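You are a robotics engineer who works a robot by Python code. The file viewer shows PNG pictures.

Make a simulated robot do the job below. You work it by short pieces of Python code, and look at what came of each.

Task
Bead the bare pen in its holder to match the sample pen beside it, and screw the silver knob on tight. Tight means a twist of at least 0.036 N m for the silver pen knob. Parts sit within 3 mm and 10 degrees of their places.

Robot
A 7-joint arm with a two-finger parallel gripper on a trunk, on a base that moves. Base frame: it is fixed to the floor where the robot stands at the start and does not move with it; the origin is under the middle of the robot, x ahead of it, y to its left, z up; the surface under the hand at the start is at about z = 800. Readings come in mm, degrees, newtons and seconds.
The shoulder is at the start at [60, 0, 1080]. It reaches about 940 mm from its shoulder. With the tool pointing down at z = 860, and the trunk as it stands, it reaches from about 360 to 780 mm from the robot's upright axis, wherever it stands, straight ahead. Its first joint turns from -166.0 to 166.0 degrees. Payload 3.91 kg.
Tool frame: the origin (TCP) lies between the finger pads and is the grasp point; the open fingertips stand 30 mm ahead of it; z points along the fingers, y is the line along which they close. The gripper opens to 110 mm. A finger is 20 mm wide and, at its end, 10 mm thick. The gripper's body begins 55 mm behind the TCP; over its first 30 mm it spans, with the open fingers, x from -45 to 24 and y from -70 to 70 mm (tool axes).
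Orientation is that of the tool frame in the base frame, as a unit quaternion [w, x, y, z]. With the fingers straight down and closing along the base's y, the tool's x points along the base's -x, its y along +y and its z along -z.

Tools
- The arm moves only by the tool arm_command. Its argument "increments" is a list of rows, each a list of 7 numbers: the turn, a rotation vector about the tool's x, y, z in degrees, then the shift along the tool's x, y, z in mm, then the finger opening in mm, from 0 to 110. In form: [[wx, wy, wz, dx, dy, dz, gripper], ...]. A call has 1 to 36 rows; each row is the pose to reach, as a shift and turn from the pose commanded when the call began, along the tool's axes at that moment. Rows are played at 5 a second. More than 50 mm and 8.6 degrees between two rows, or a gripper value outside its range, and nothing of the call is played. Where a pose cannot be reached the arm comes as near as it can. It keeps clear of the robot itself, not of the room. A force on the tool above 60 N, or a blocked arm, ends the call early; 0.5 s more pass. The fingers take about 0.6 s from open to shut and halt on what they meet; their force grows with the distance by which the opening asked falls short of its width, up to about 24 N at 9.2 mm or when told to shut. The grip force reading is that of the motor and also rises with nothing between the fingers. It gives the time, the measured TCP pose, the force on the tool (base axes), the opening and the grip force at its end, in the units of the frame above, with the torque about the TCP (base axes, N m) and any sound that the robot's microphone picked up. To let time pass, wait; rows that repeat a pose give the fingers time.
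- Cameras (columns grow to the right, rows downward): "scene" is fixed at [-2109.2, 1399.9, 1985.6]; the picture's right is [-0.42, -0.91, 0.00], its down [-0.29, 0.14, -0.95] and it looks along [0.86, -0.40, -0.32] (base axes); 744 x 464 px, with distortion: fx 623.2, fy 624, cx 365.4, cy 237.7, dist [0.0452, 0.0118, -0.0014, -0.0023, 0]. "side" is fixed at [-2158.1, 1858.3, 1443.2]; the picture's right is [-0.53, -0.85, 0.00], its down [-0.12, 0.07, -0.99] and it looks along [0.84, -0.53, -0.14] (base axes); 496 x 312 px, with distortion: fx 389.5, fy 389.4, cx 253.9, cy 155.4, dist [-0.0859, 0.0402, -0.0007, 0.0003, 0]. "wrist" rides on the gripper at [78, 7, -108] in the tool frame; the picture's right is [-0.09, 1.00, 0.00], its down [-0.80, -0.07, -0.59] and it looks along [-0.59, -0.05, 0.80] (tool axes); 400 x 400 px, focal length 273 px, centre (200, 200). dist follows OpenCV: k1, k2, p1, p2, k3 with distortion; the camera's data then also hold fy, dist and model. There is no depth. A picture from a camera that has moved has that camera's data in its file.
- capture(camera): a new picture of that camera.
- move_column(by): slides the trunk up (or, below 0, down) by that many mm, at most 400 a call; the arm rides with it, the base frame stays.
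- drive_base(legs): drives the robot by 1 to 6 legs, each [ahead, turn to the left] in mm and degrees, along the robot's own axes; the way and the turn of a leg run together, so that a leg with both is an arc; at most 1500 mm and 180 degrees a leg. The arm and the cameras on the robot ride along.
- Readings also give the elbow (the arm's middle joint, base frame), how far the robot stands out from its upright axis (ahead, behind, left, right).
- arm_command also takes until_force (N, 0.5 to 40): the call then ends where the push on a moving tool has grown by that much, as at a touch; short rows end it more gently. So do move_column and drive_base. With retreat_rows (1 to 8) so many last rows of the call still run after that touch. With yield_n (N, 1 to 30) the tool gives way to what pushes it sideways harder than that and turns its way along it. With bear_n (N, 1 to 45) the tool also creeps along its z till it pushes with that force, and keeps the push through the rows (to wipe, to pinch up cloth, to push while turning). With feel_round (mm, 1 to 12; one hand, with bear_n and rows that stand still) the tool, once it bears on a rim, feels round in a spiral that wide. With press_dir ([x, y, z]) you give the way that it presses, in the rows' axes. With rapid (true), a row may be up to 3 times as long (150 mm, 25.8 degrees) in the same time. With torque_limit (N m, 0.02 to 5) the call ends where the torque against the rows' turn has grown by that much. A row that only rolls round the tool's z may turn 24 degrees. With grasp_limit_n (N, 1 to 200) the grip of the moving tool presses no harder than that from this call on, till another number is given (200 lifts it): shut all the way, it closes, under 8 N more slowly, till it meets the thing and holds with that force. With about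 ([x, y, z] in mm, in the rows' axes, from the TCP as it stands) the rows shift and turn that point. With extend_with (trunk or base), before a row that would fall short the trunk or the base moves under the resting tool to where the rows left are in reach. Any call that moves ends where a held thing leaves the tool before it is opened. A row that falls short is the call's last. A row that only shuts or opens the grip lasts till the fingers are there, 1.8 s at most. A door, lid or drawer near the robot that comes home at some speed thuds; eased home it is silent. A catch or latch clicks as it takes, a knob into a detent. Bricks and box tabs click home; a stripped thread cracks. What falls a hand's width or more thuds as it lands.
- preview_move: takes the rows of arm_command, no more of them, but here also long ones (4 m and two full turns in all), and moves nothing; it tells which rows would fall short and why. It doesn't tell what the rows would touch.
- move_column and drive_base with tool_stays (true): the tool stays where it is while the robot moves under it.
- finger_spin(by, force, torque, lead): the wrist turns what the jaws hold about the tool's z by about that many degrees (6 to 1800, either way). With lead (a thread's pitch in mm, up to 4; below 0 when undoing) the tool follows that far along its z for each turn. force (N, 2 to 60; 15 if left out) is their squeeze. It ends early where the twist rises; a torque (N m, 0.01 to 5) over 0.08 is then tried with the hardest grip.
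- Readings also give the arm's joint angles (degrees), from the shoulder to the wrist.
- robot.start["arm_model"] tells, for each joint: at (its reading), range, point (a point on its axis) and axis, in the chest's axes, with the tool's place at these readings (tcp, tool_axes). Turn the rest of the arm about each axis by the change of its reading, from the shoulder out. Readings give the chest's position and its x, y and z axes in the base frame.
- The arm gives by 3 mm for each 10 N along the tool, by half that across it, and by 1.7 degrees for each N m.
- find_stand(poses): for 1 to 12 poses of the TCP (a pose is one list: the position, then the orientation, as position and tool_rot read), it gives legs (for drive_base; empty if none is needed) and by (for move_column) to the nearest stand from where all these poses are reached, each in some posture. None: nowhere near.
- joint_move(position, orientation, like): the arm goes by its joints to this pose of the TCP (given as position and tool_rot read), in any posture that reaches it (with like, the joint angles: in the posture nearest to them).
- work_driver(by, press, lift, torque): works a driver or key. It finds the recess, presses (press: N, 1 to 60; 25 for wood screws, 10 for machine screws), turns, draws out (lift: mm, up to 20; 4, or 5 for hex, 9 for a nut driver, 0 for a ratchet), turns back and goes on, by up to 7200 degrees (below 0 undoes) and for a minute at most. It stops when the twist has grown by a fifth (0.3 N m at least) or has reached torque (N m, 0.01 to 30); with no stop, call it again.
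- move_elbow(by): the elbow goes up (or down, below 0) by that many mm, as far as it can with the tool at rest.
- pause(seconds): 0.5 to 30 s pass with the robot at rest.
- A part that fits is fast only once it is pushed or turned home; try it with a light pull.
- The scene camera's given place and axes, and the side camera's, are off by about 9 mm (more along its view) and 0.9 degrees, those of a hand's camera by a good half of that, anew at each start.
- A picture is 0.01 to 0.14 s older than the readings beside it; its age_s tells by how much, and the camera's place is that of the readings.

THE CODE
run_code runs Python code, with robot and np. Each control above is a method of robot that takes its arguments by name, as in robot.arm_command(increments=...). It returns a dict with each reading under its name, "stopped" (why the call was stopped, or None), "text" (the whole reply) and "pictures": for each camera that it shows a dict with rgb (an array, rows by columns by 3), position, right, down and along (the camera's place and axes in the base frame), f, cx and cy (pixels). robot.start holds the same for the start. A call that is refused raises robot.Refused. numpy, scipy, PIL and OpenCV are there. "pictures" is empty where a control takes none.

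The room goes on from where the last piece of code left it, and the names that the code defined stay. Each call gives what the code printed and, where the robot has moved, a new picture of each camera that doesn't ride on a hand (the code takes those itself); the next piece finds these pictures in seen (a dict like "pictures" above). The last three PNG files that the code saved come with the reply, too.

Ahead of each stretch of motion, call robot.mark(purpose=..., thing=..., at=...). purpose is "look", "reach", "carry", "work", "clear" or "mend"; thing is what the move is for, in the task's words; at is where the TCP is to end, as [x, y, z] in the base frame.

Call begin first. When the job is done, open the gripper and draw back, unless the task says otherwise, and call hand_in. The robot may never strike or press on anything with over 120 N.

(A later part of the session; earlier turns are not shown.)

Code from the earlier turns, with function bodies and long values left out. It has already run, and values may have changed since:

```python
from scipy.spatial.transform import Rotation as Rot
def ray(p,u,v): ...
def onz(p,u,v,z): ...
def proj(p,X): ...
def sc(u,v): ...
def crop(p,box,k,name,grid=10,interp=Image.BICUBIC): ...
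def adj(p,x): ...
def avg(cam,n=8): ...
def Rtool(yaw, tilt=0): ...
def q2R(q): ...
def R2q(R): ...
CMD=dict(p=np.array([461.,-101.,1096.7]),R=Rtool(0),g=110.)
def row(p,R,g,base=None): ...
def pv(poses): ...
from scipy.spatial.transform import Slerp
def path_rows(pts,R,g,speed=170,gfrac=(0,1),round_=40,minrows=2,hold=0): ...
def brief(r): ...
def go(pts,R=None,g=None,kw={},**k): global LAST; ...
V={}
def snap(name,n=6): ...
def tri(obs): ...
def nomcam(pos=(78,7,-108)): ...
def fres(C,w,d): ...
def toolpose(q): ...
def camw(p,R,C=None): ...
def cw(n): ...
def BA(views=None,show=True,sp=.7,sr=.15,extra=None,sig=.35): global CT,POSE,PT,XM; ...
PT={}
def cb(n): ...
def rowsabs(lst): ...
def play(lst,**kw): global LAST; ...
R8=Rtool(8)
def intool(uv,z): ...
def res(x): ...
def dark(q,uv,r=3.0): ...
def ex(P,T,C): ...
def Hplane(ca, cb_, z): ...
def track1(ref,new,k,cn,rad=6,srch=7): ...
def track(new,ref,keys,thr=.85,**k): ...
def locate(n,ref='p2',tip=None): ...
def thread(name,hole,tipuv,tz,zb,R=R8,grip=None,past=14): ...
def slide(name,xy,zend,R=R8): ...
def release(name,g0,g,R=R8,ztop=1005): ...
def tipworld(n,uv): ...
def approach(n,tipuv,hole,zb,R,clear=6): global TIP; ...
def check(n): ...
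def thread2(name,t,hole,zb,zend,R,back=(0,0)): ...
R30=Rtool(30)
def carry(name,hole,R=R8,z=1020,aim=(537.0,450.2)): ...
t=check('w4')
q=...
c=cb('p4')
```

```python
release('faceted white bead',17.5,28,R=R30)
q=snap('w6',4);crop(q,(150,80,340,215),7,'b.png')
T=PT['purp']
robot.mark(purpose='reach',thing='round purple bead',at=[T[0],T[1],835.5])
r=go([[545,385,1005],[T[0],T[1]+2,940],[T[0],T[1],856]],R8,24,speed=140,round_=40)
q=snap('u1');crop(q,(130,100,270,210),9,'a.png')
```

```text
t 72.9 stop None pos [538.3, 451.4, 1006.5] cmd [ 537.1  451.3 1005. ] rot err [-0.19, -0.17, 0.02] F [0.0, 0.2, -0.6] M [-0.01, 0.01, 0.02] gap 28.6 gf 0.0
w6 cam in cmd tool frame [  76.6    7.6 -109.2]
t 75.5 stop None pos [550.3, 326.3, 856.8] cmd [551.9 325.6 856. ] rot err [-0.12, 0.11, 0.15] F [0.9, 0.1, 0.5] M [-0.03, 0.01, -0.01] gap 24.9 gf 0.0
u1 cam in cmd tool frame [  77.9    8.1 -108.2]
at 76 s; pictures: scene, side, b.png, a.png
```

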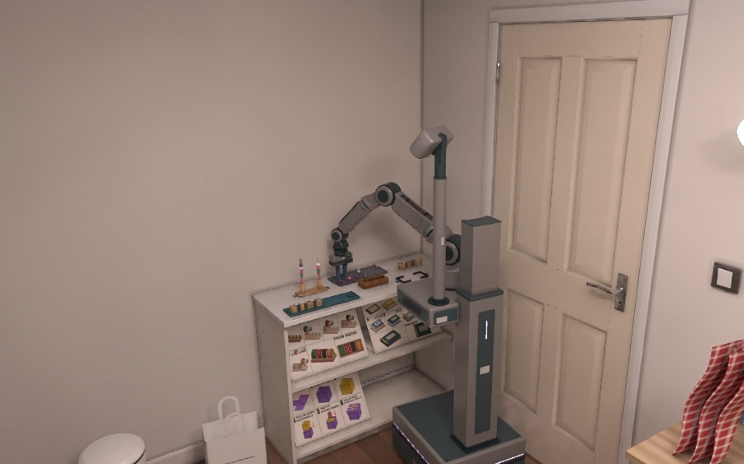

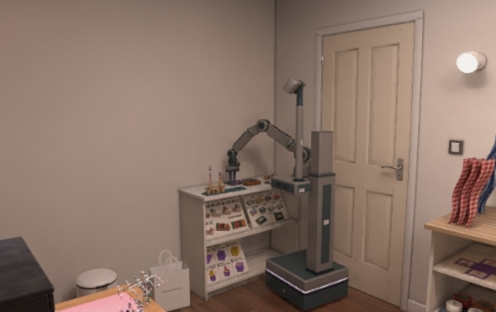

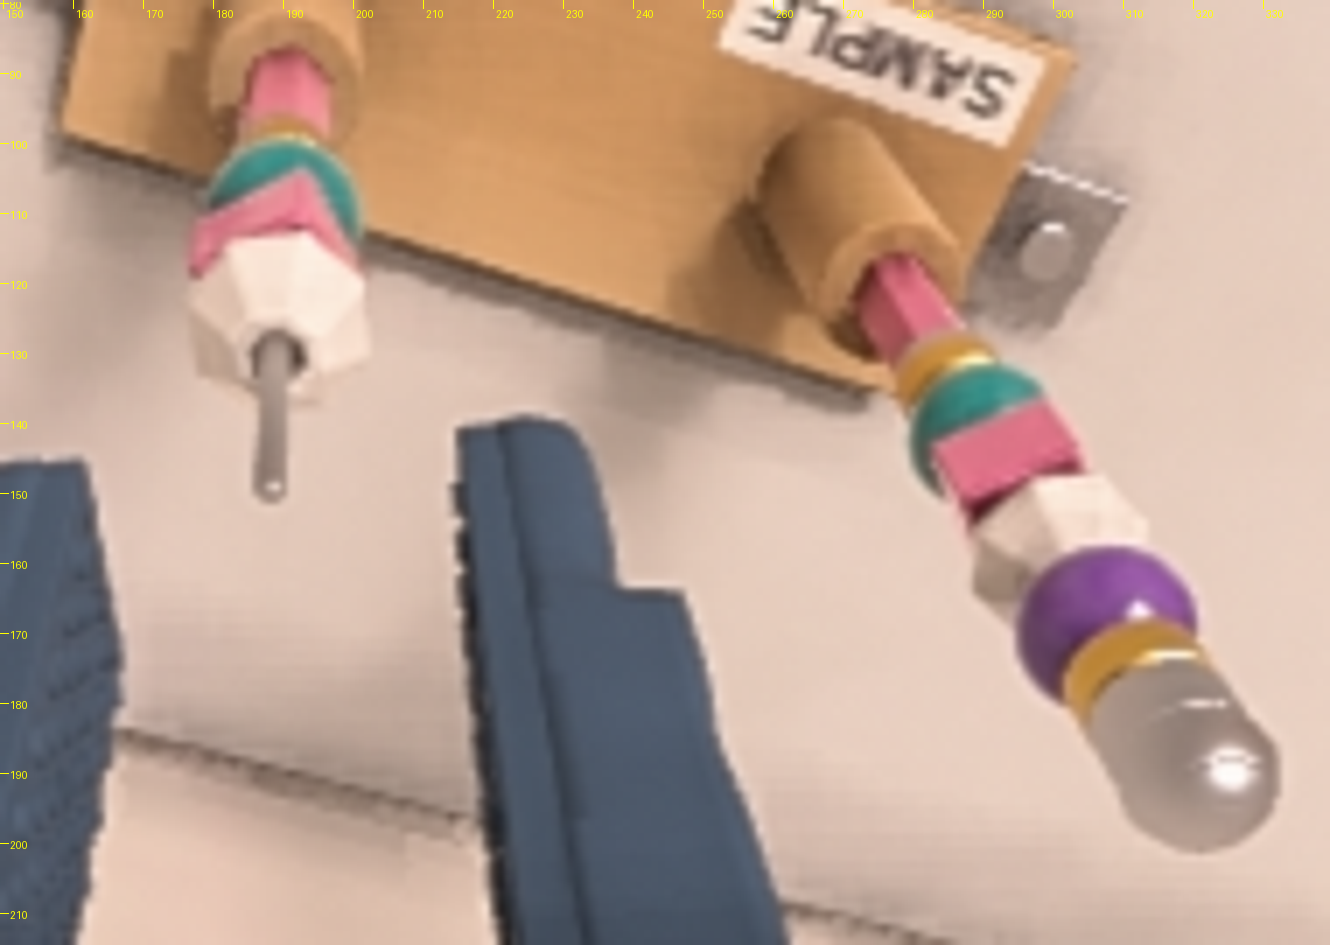

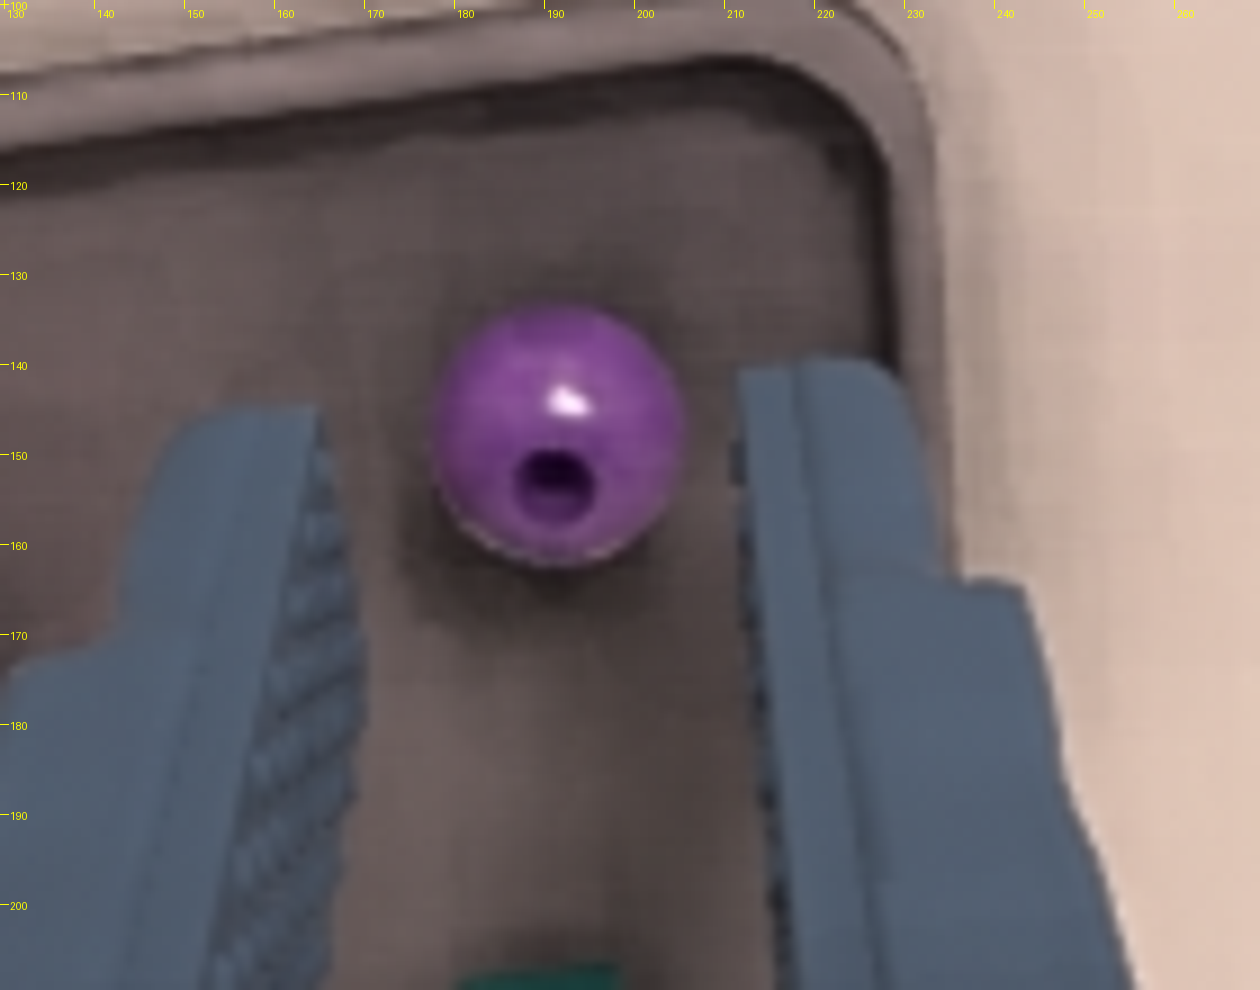

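```python
t=intool((191.5,148),45.7);print(t,'rim',intool((229.5,142),49.5))
p0=CMD['p'].copy();d=R8.apply([t[0]*.7,t[1]*.5,0])
r=play([(np.r_[(p0+d*min(1,(i+1)/2))[:2],z],R8,24) for i,z in enumerate((853,848,843,839,836.5,835))],until_force=3)
q=snap('u2');crop(q,(130,110,270,220),9,'a.png')
```

```text
[-1.3  0.6 45.7] rim [-1.3 25.  49.5]
t 77.1 stop None pos [554.1, 324.9, 833.7] cmd [552.8 326.  835. ] rot err [-0.24, 0.1, 0.26] F [-0.1, 0.3, -0.8] M [-0.05, 0.04, 0.05] gap 24.9 gf 0.1
u2 cam in cmd tool frame [  78.8    6.7 -108.1]
at 77 s; pictures: scene, side, a.png
```

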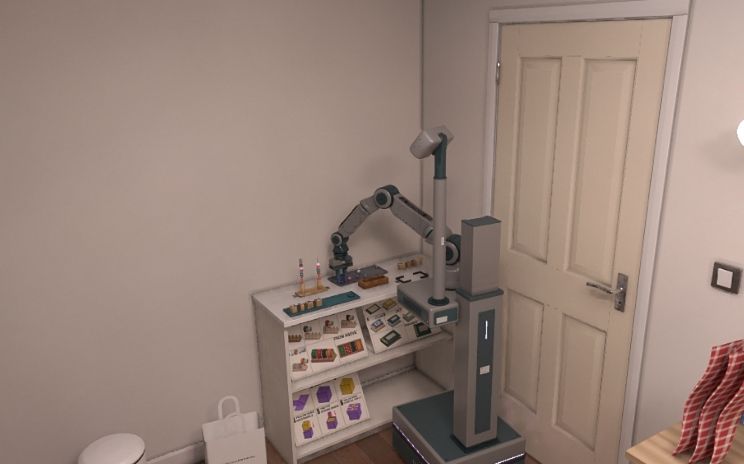

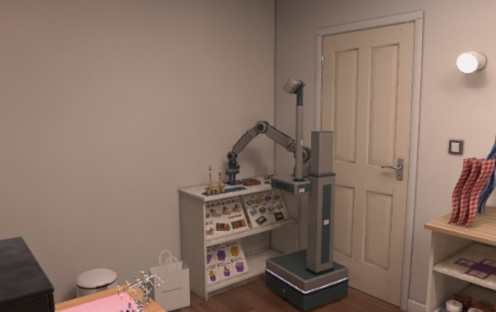

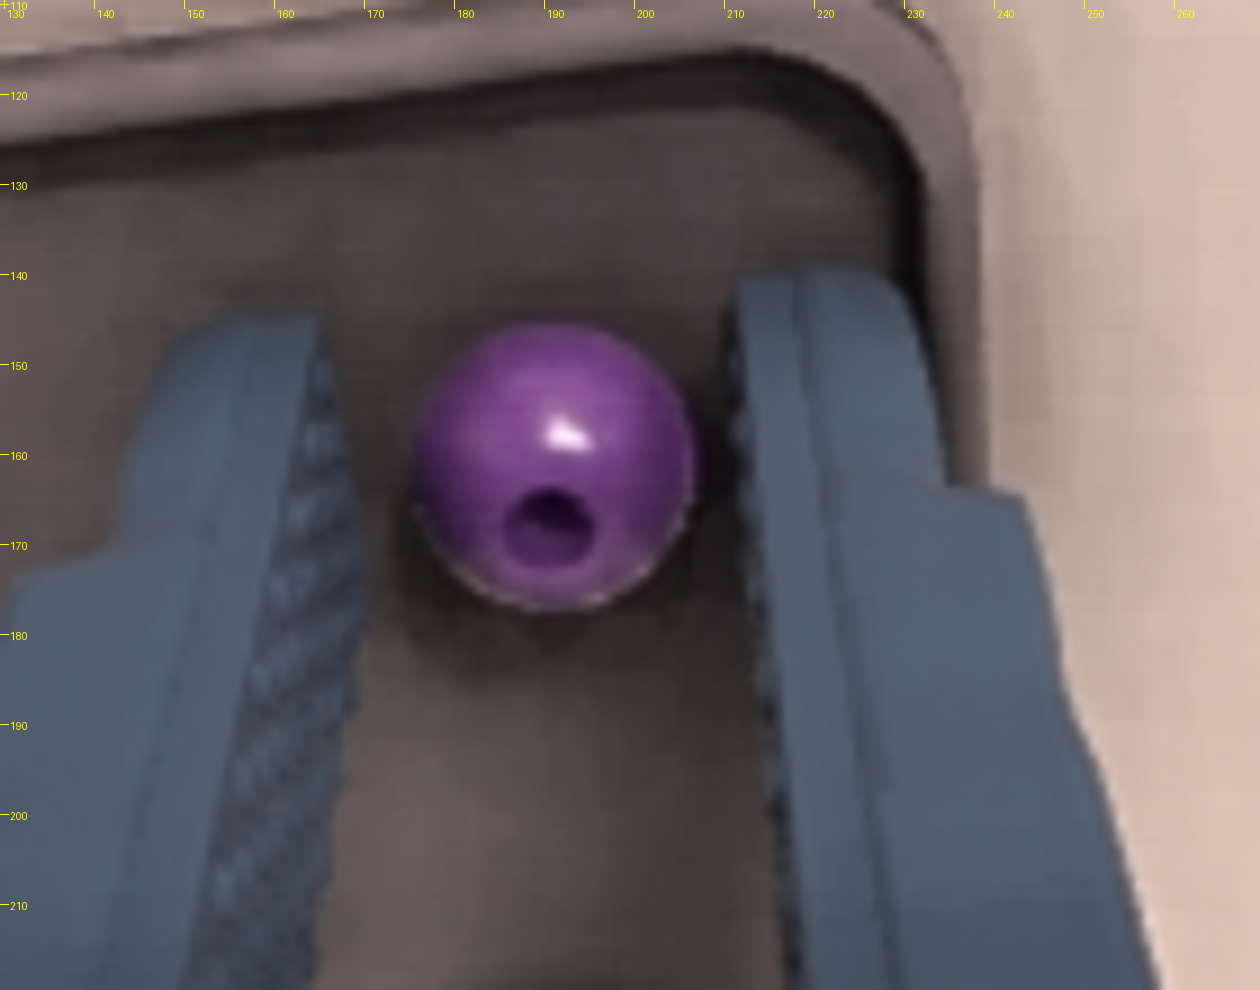

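```python
print(intool((191,161.3),24.2),intool((190.5,168.2),16.6))
P=CMD['p']+R8.apply([0,.6,0])
r=play([(P,R8,g) for g in (21,19,17,13,8,8)])
q=snap('u3');crop(q,(150,125,230,200),14,'b.png')
```

```text
[ 1.   0.8 24.2] [ 1.   0.7 16.6]
t 78.5 stop None pos [552.8, 325.1, 835.8] cmd [552.7 326.6 835. ] rot err [-0.24, 0.1, 0.26] F [-0.5, 0.4, -0.1] M [-0.01, -0.02, 0.02] gap 16.6 gf 24.0
u3 cam in cmd tool frame [  78.8    7.6 -108.6]
at 79 s; pictures: scene, side, b.png
```

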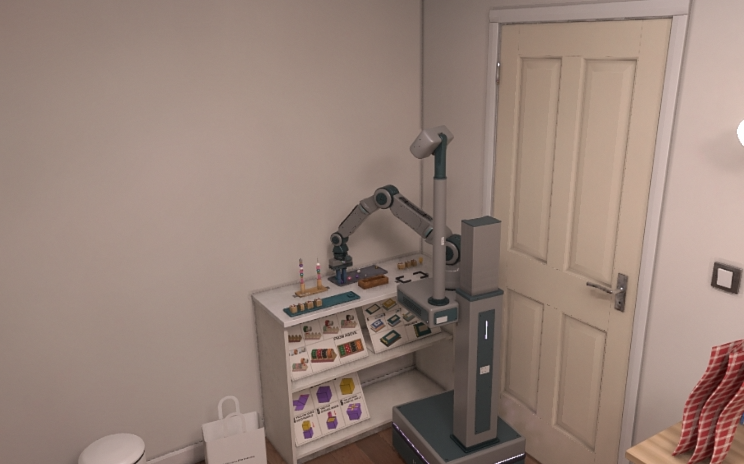

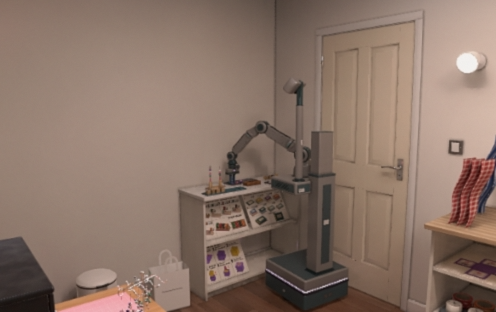

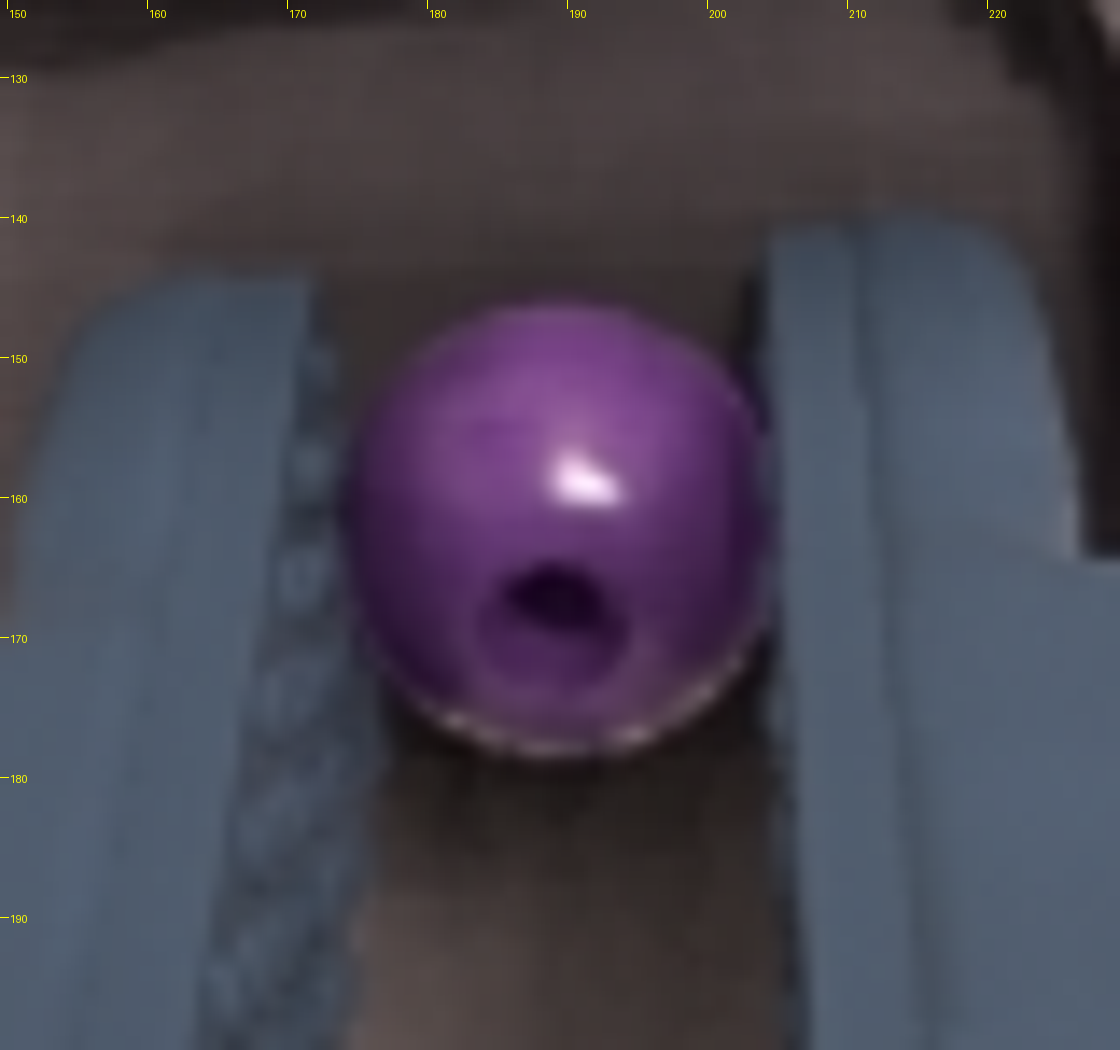

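```python
h=intool((189.5,162.2),24.2);print(h,intool((189,169.3),16.6))
tg=np.r_[np.array([537.0,450.8])-R8.apply([h[0],0,0])[:2],1021]
robot.mark(purpose='carry',thing='round purple bead onto the bare pen',at=tg.round(1).tolist())
r=go([[552.7,328,950],[545,385,1024],tg],R8,None,speed=150,round_=45)
q=snap('u4');crop(q,(140,70,260,190),9,'b.png');locate('u4')
```

```text
[ 0.5 -0.1 24.2] [ 0.4 -0.2 16.6]
t 81.5 stop None pos [538.3, 450.2, 1021.5] cmd [ 537.5  450.9 1021. ] rot err [0.12, -0.11, 0.15] F [-0.7, 0.6, 0.3] M [0.03, 0.0, 0.02] gap 16.6 gf 24.2
u4 cam in cmd tool frame [  78.5    5.8 -109.4]
u4 ['scrA', 'scrB', 'lab1', 'lab2', 'lab3', 'lab4', 'plB'] pose-cmd [-0.1 -0.3  0.7] rms 0.49 tip in tool [1.34, -1.92, 55.35] px [187.5 138. ]
at 81 s; pictures: scene, side, b.png
```

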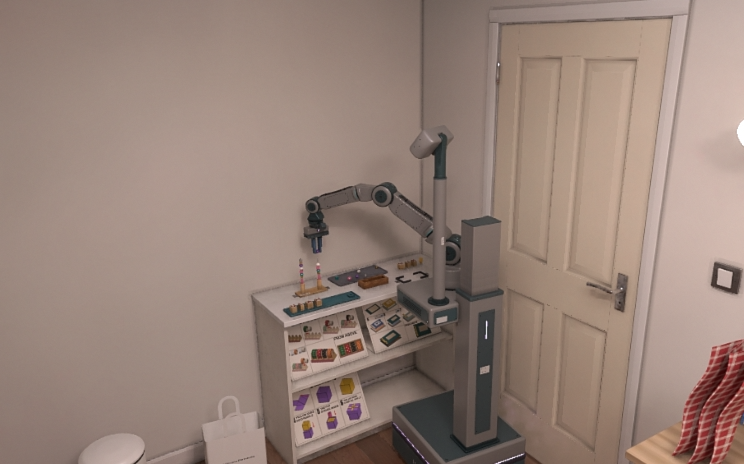

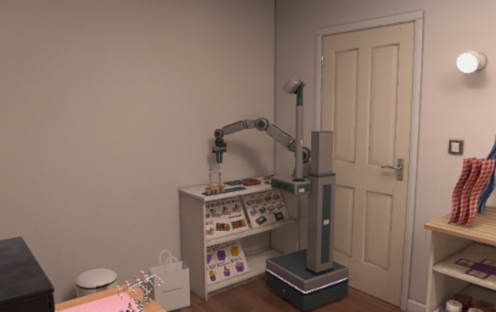

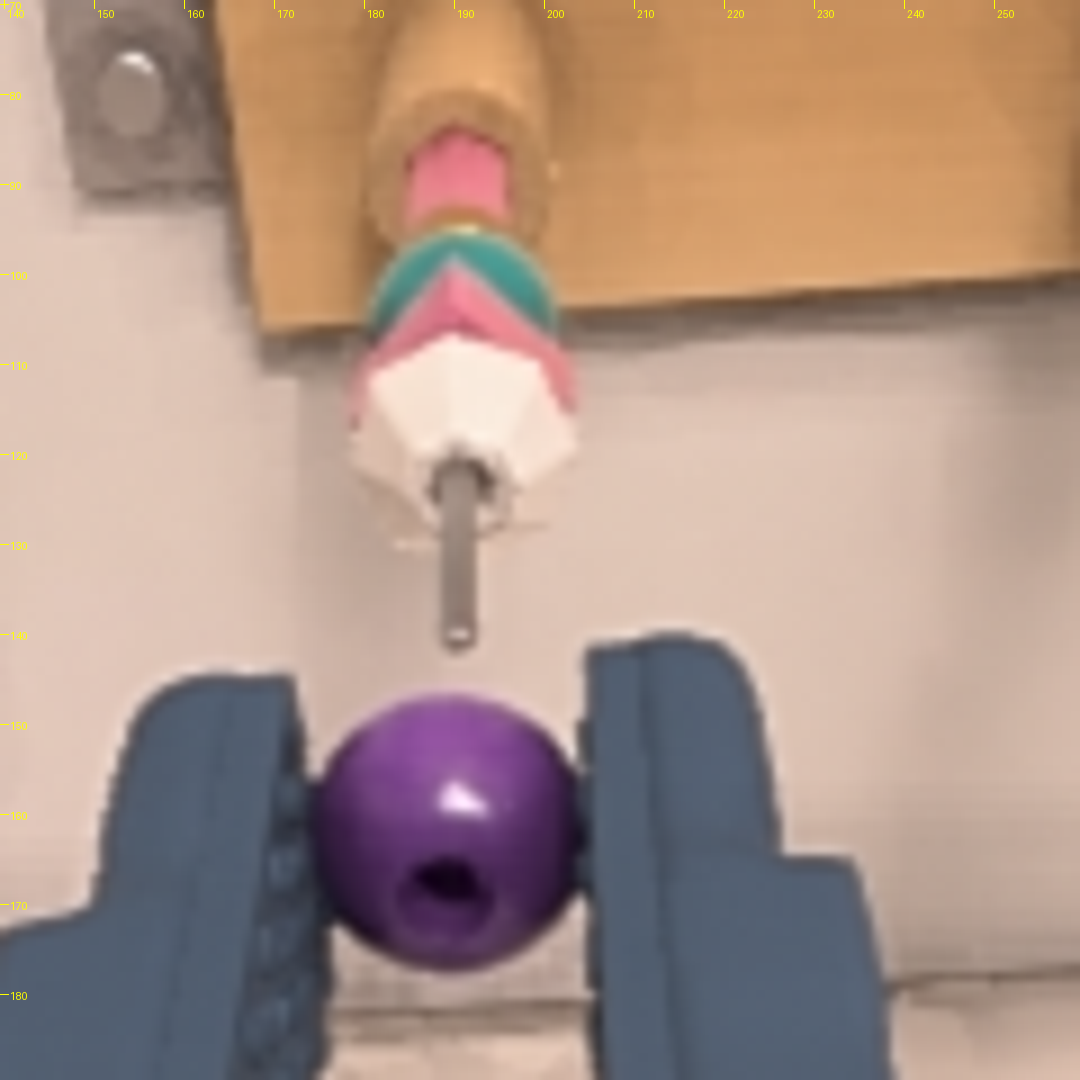

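```python
approach('u4',(190.4,139.8),(.5,0),32.2,R8)
t=check('u5')
if np.hypot(t[0]-.5,t[1])<1.3:
    r=thread2('round purple bead',t,(.5,0),32.2,970,R8,back=(-.2,-.3))
    q=snap('u6');crop(q,(140,110,260,230),8,'a.png')
```

```text
tip world [537.6 450.5 966.4]
tip tool [-0.1 -0.1 55.3]
t 82.7 stop None pos [537.8, 450.5, 1003.3] cmd [ 538.1  450.8 1003.9] rot err [0.11, 0.01, 0.15] F [-1.5, 0.4, 0.7] M [-0.02, 0.0, -0.01] gap 16.6 gf 24.0
u5 cam in cmd tool frame [  78.8    6.8 -107.8]
u5 ['scrA', 'scrB', 'lab1', 'lab2', 'lab3', 'lab4', 'plB'] pose-cmd [-0.1  0.3  0.4] rms 0.38 tip in tool [2.03, -2.38, 37.86] px [185.9 149.2]
TIP in tool [0.59, -0.61, 37.86] rod px [array([189. , 151.1]), array([189.4, 143.9]), array([189.7, 137.3])]
t 86.2 stop None pos [538.5, 449.8, 970.1] cmd [537.9 449.9 970. ] rot err [0.11, 0.01, 0.15] F [0.6, -0.9, -1.0] M [0.0, -0.01, 0.01] gap 16.6 gf 24.0
u6 cam in cmd tool frame [  77.5    5.6 -108.5]
at 86 s; pictures: scene, side, b.png, a.png
```

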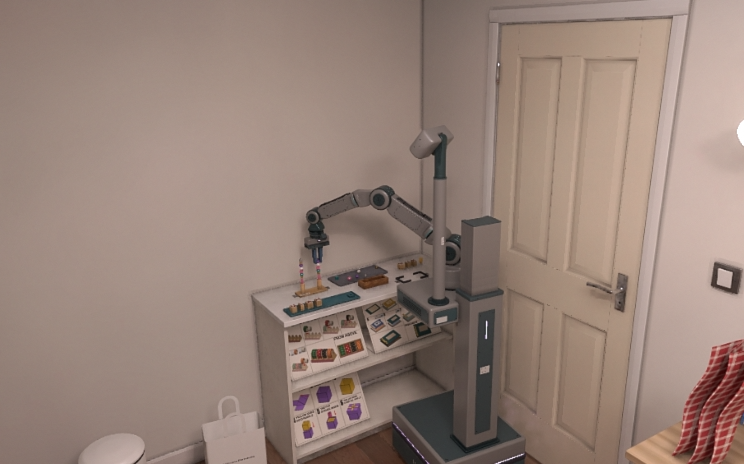

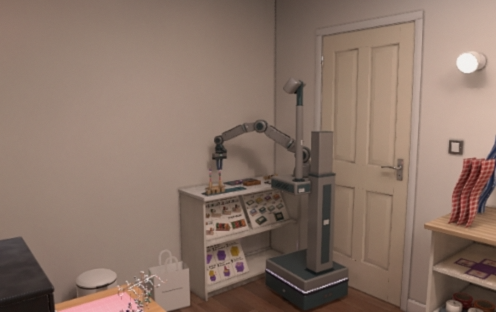

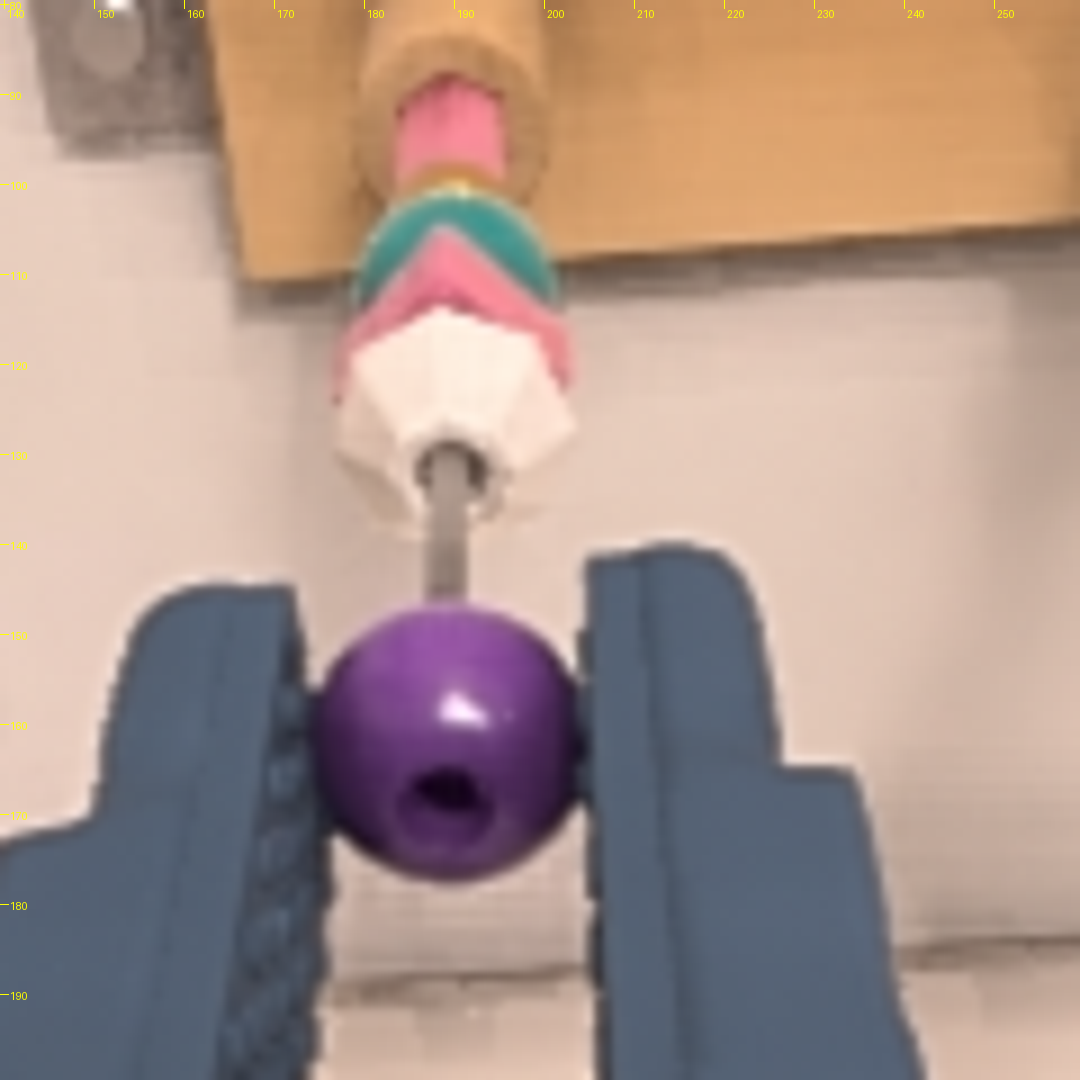

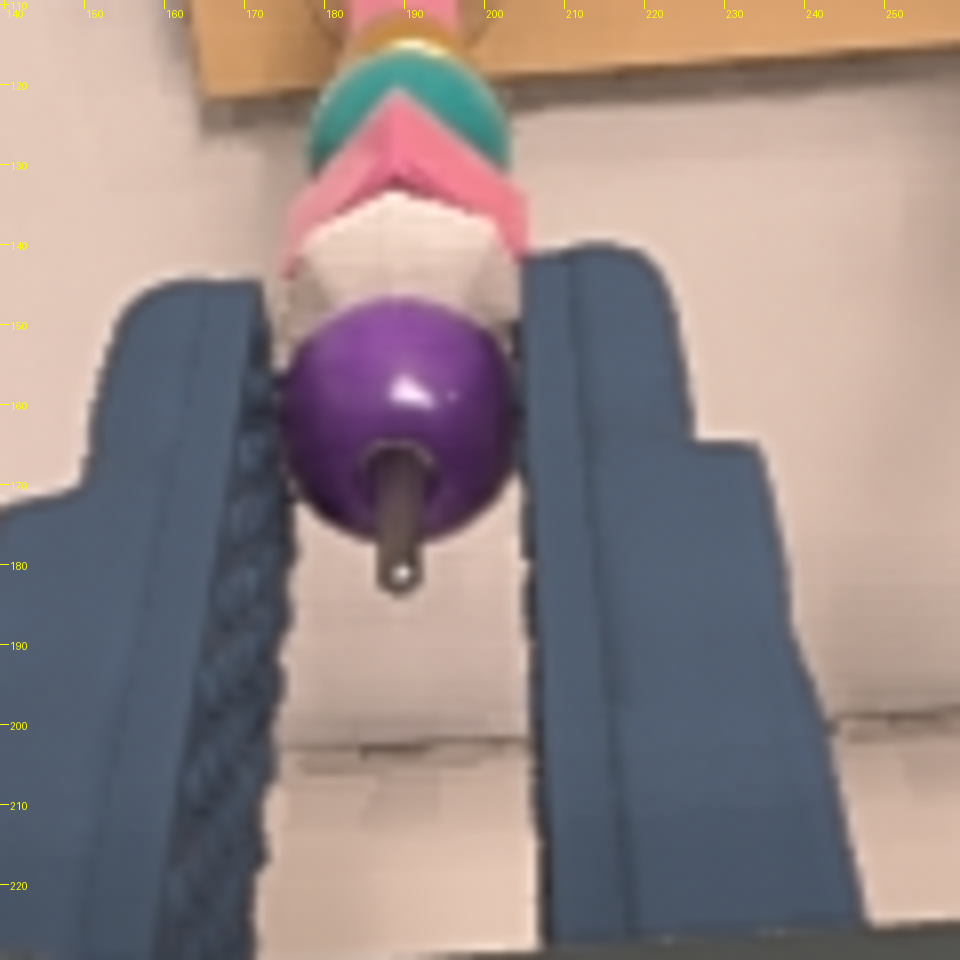

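```python
crop(V['m2'],(95,95,185,200),10,'a.png');crop(V['m3'],(80,120,170,225),10,'b.png');crop(V['w1'],(0,0,400,240),4,'c.png',grid=20)
```

```text
at 86 s; pictures: a.png, b.png, c.png
```

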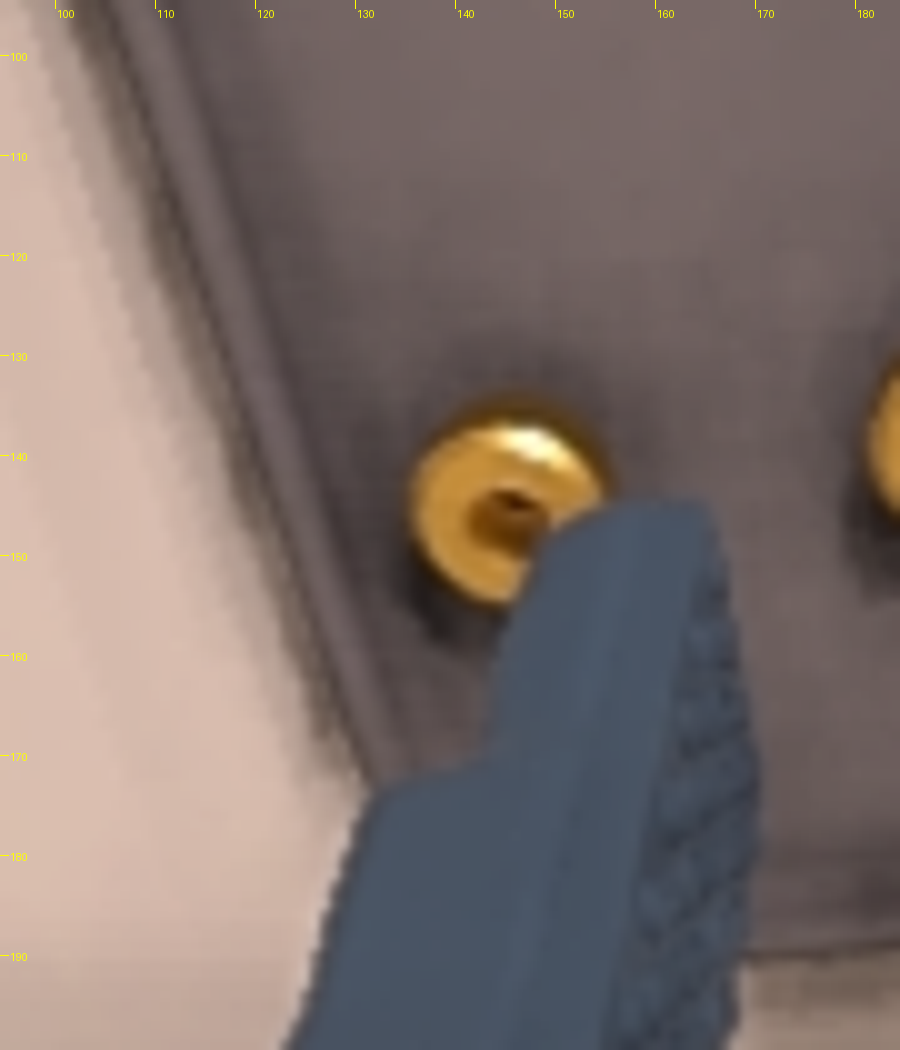

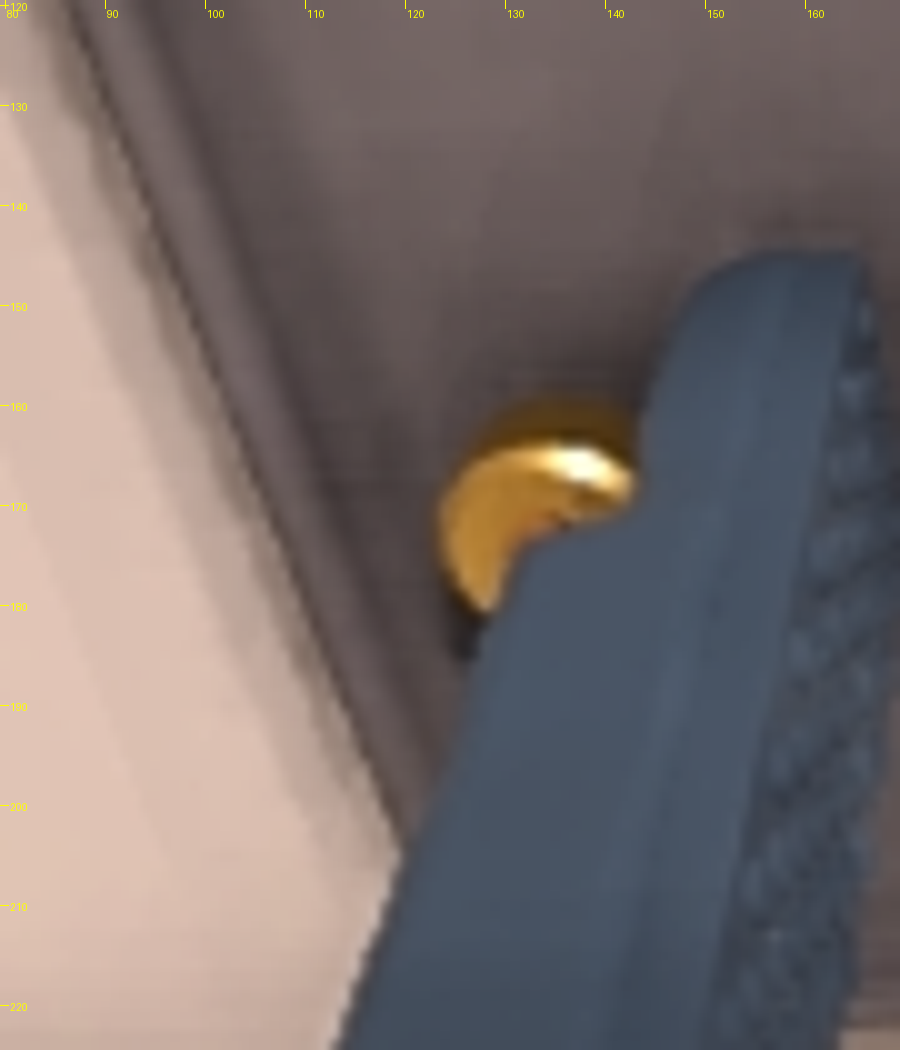

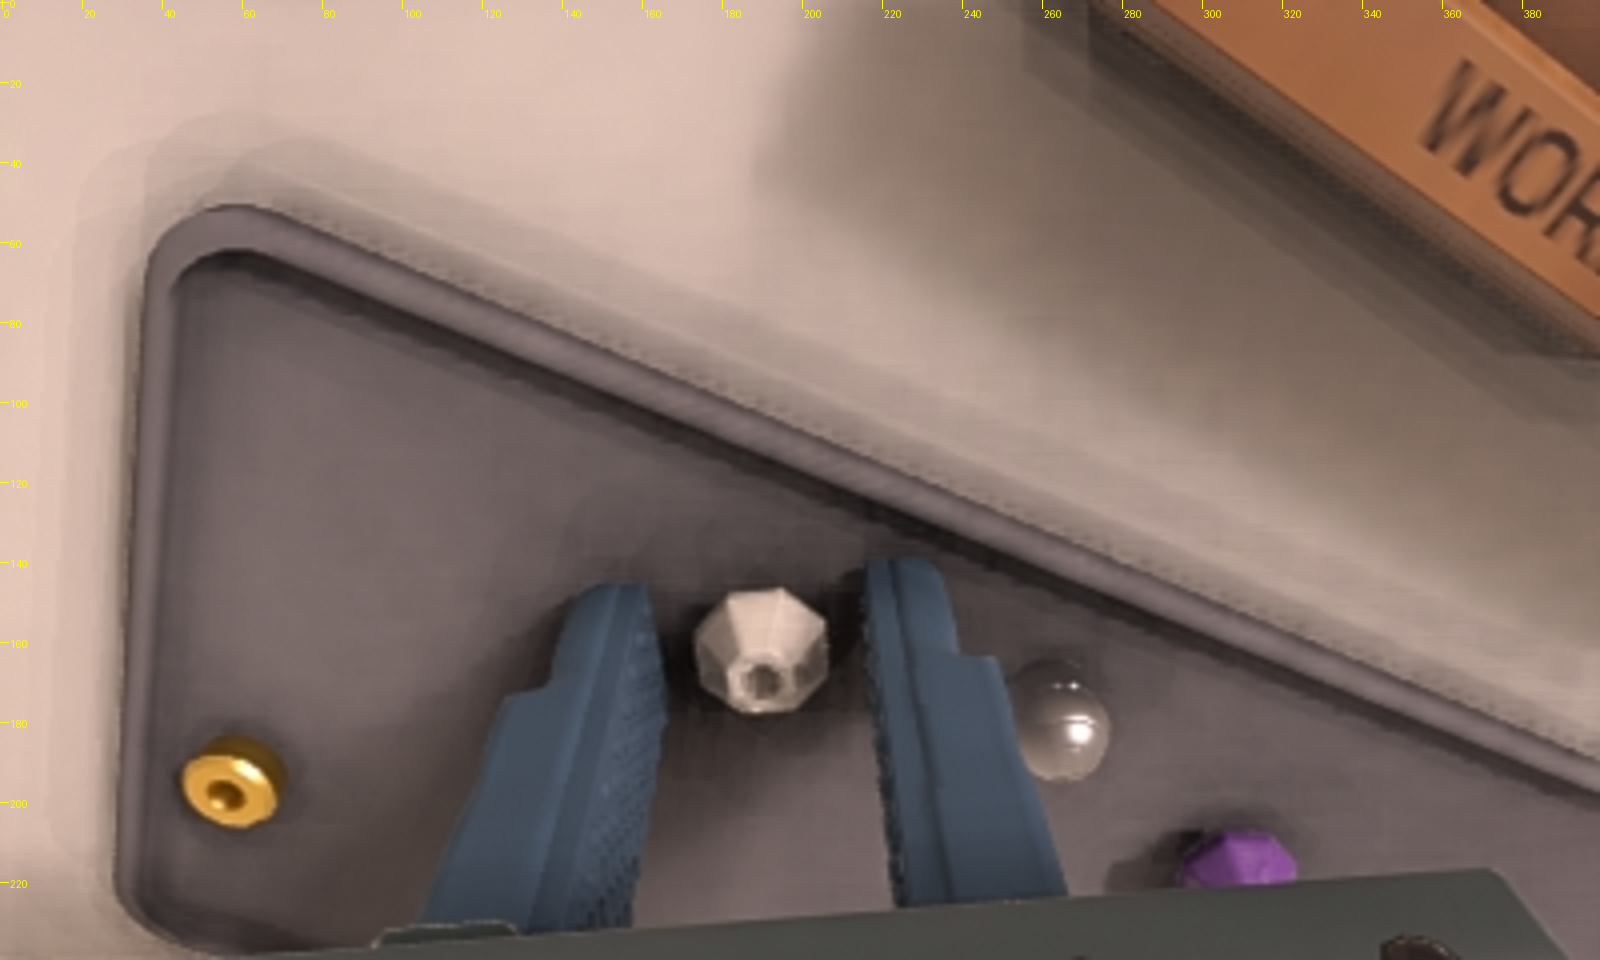

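```python
R7=Rtool(7);g2=PT['gold2']
def rel(X): 
    d=X-g2;return np.array([d[0]*np.cos(.122)+d[1]*np.sin(.122),-d[0]*np.sin(.122)+d[1]*np.cos(.122),X[2]])
for z in (803,806,809):
    print(z,'outer',rel(onz(cb('m2'),120.7,143,z)),rel(onz(cb('m3'),106,170,z)),rel(onz(cw('w1'),30,180,z)),'inner',rel(onz(cb('m2'),126.5,143,z)),rel(onz(cb('m3'),112,170,z)),'back',rel(onz(cb('m2'),175,184,z)))
print('gold2 from w1',onz(cw('w1'),56,198,810),'wall',rel(np.array([720.2,117.9,800])))
print('body corner',intool((373,217),-55),intool((392,240),-55),intool((200,228.5),-55))
R97=Rtool(97)
print(robot.preview_move(increments=[row([538,450,1005],R8,24),row([600,250,1000],Rtool(55),24),row([653,87,900],R97,24),row([653,87,833],R97,24),row([537,450,1020],R97,24)])['text'])
crop(seen['scene'],(295,195,345,275),13,'a.png');crop(seen['side'],(200,130,245,190),16,'b.png')
```

```text
803 outer [ -1.  -18.8 803. ] [ -0.5 -18.9 803. ] [ -0.  -19.3 803. ] inner [ -0.7 -14.7 803. ] [ -0.3 -15.3 803. ] back [ 37.1  15.5 803. ]
806 outer [ -2.3 -17.8 806. ] [ -2.2 -17.7 806. ] [ -2.7 -18.1 806. ] inner [ -2.  -13.7 806. ] [ -2.  -14.1 806. ] back [ 35.1  15.9 806. ]
809 outer [ -3.7 -16.8 809. ] [ -3.9 -16.4 809. ] [ -5.4 -17.  809. ] inner [ -3.4 -12.8 809. ] [ -3.7 -12.9 809. ] back [ 33.1  16.4 809. ]
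gold2 from w1 [654.8  84.5 810. ] wall [ 69.8  24.4 800. ]
body corner [ 22.3  55.1 -55. ] [ 12.5  63.4 -55. ] [ 22.7   7.  -55. ]
every row is in reach
at 86 s; pictures: scene, side, a.png, b.png
```

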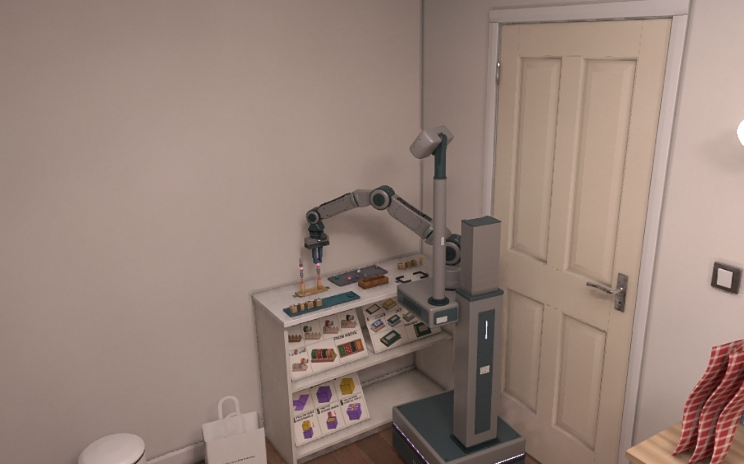

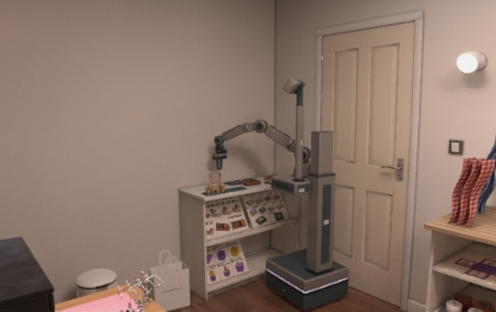

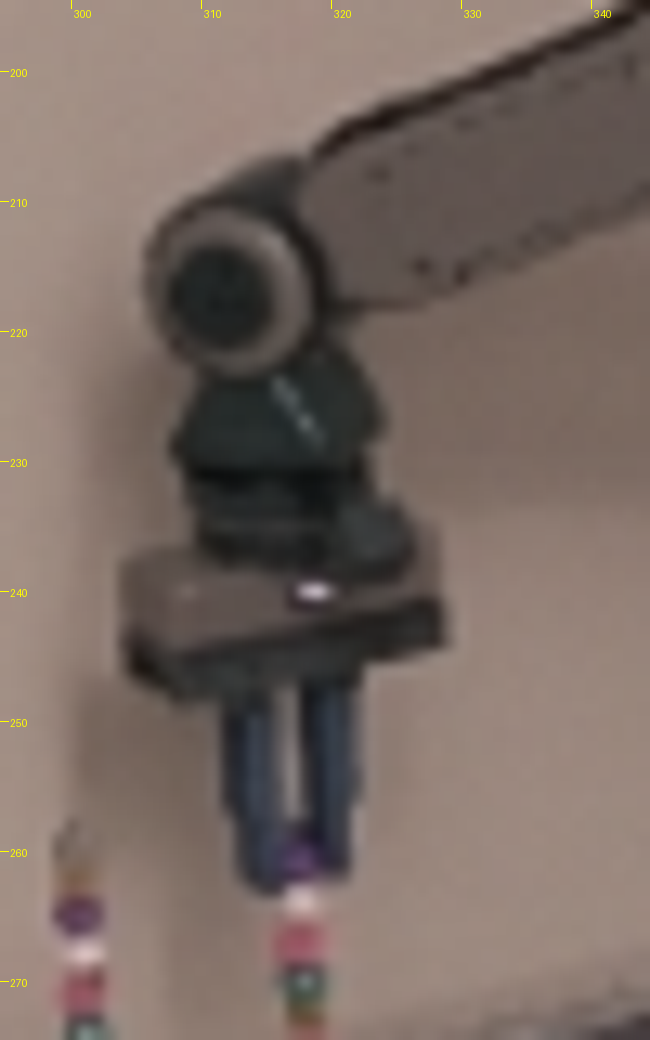

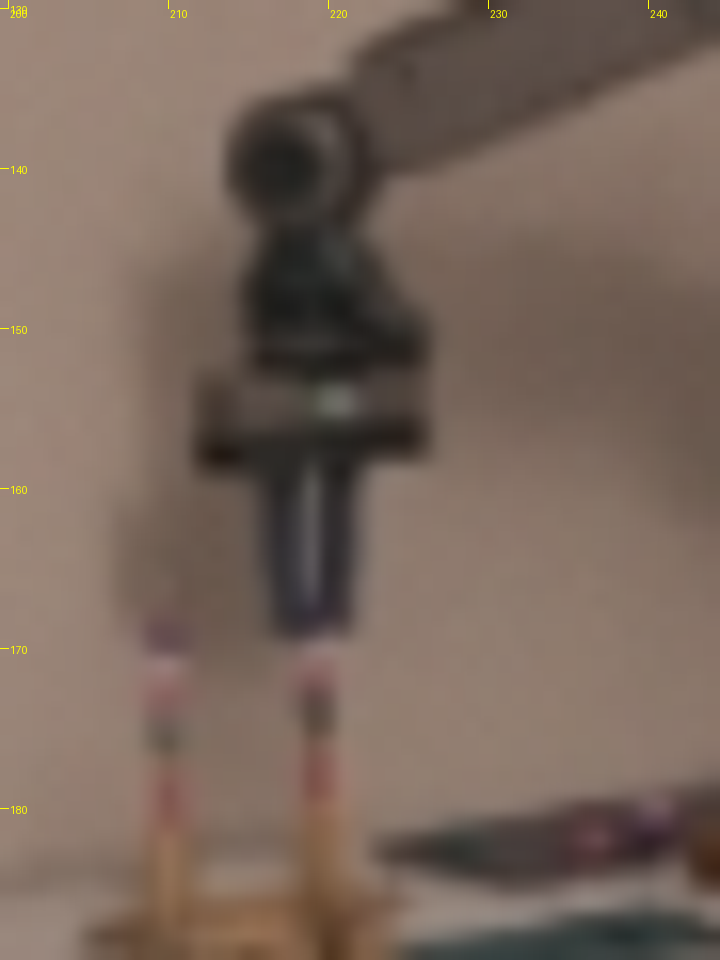

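```python
def path_rows(pts,R,g,speed=170,gfrac=(0,1),rfrac=(0,1),round_=40,minrows=2,hold=0):
    P=[CMD['p']]+[np.array(a,float) for a in pts];D=[P[0]]
    for i in range(1,len(P)-1):
        a,b,c=P[i-1],P[i],P[i+1];la,lc=np.linalg.norm(b-a),np.linalg.norm(c-b)
        ra=min(round_,la*.5);rc=min(round_,lc*.5);s,e=b+(a-b)/la*ra,b+(c-b)/lc*rc
        for t in np.linspace(0,1,12): D.append((1-t)**2*s+2*t*(1-t)*b+t*t*e)
    D.append(P[-1]);D=np.array(D);L=np.r_[0,np.cumsum(np.linalg.norm(np.diff(D,axis=0),axis=1))]
    ang=np.degrees((CMD['R'].inv()*R).magnitude())
    n=int(max(minrows,np.ceil(L[-1]*1.33/(speed*.2)),np.ceil(ang*1.34/8.2/(rfrac[1]-rfrac[0]))))
    t=np.arange(1,n+1)/n;a=.25;v=1/(1-a)
    s=np.clip(np.where(t<a,v*t*t/(2*a),np.where(t>1-a,1-v*(1-t)**2/(2*a),v*(t-a/2))),0,1)
    sl=Slerp([0,1],Rot.concatenate([CMD['R'],R]));rows=[]
    for si in s:
        p=np.array([np.interp(si*L[-1],L,D[:,k]) for k in range(3)])
        f=np.clip((si-gfrac[0])/(gfrac[1]-gfrac[0]),0,1);fr=np.clip((si-rfrac[0])/(rfrac[1]-rfrac[0]),0,1)
        rows.append(row(p,sl(fr),CMD['g']+(g-CMD['g'])*f))
    return rows+[rows[-1]]*hold
release('round purple bead',17,26,R=R8,ztop=1006)
q=snap('u7',4);crop(q,(150,70,370,190),6,'b.png')
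T=np.array([654.0,85.0,0])+R97.apply([-1.5,0,0])
robot.mark(purpose='reach',thing='second gold spacer bead',at=[T[0],T[1],833.5])
r=go([[552,390,1006],[628,125,925],[T[0]-1,T[1],890],[T[0]-1,T[1],857]],R97,23,speed=170,round_=50,rfrac=(0,.8))
q=snap('g1');crop(q,(130,90,270,200),9,'a.png')
```

```text
t 87.8 stop None pos [538.5, 449.3, 1006.1] cmd [ 537.9  449.9 1006. ] rot err [0.12, -0.11, 0.15] F [-0.3, -0.3, -0.2] M [-0.01, 0.0, 0.0] gap 25.8 gf 0.0
u7 cam in cmd tool frame [  77.5    6.1 -108.3]
t 91.9 stop None pos [652.5, 86.1, 858.8] cmd [652.8  86.5 857. ] rot err [0.07, 0.25, 0.13] F [-0.6, -0.2, -0.5] M [0.02, -0.02, 0.0] gap 22.7 gf 0.0
g1 cam in cmd tool frame [  78.2    6.1 -110.6]
at 92 s; pictures: scene, side, b.png, a.png
```

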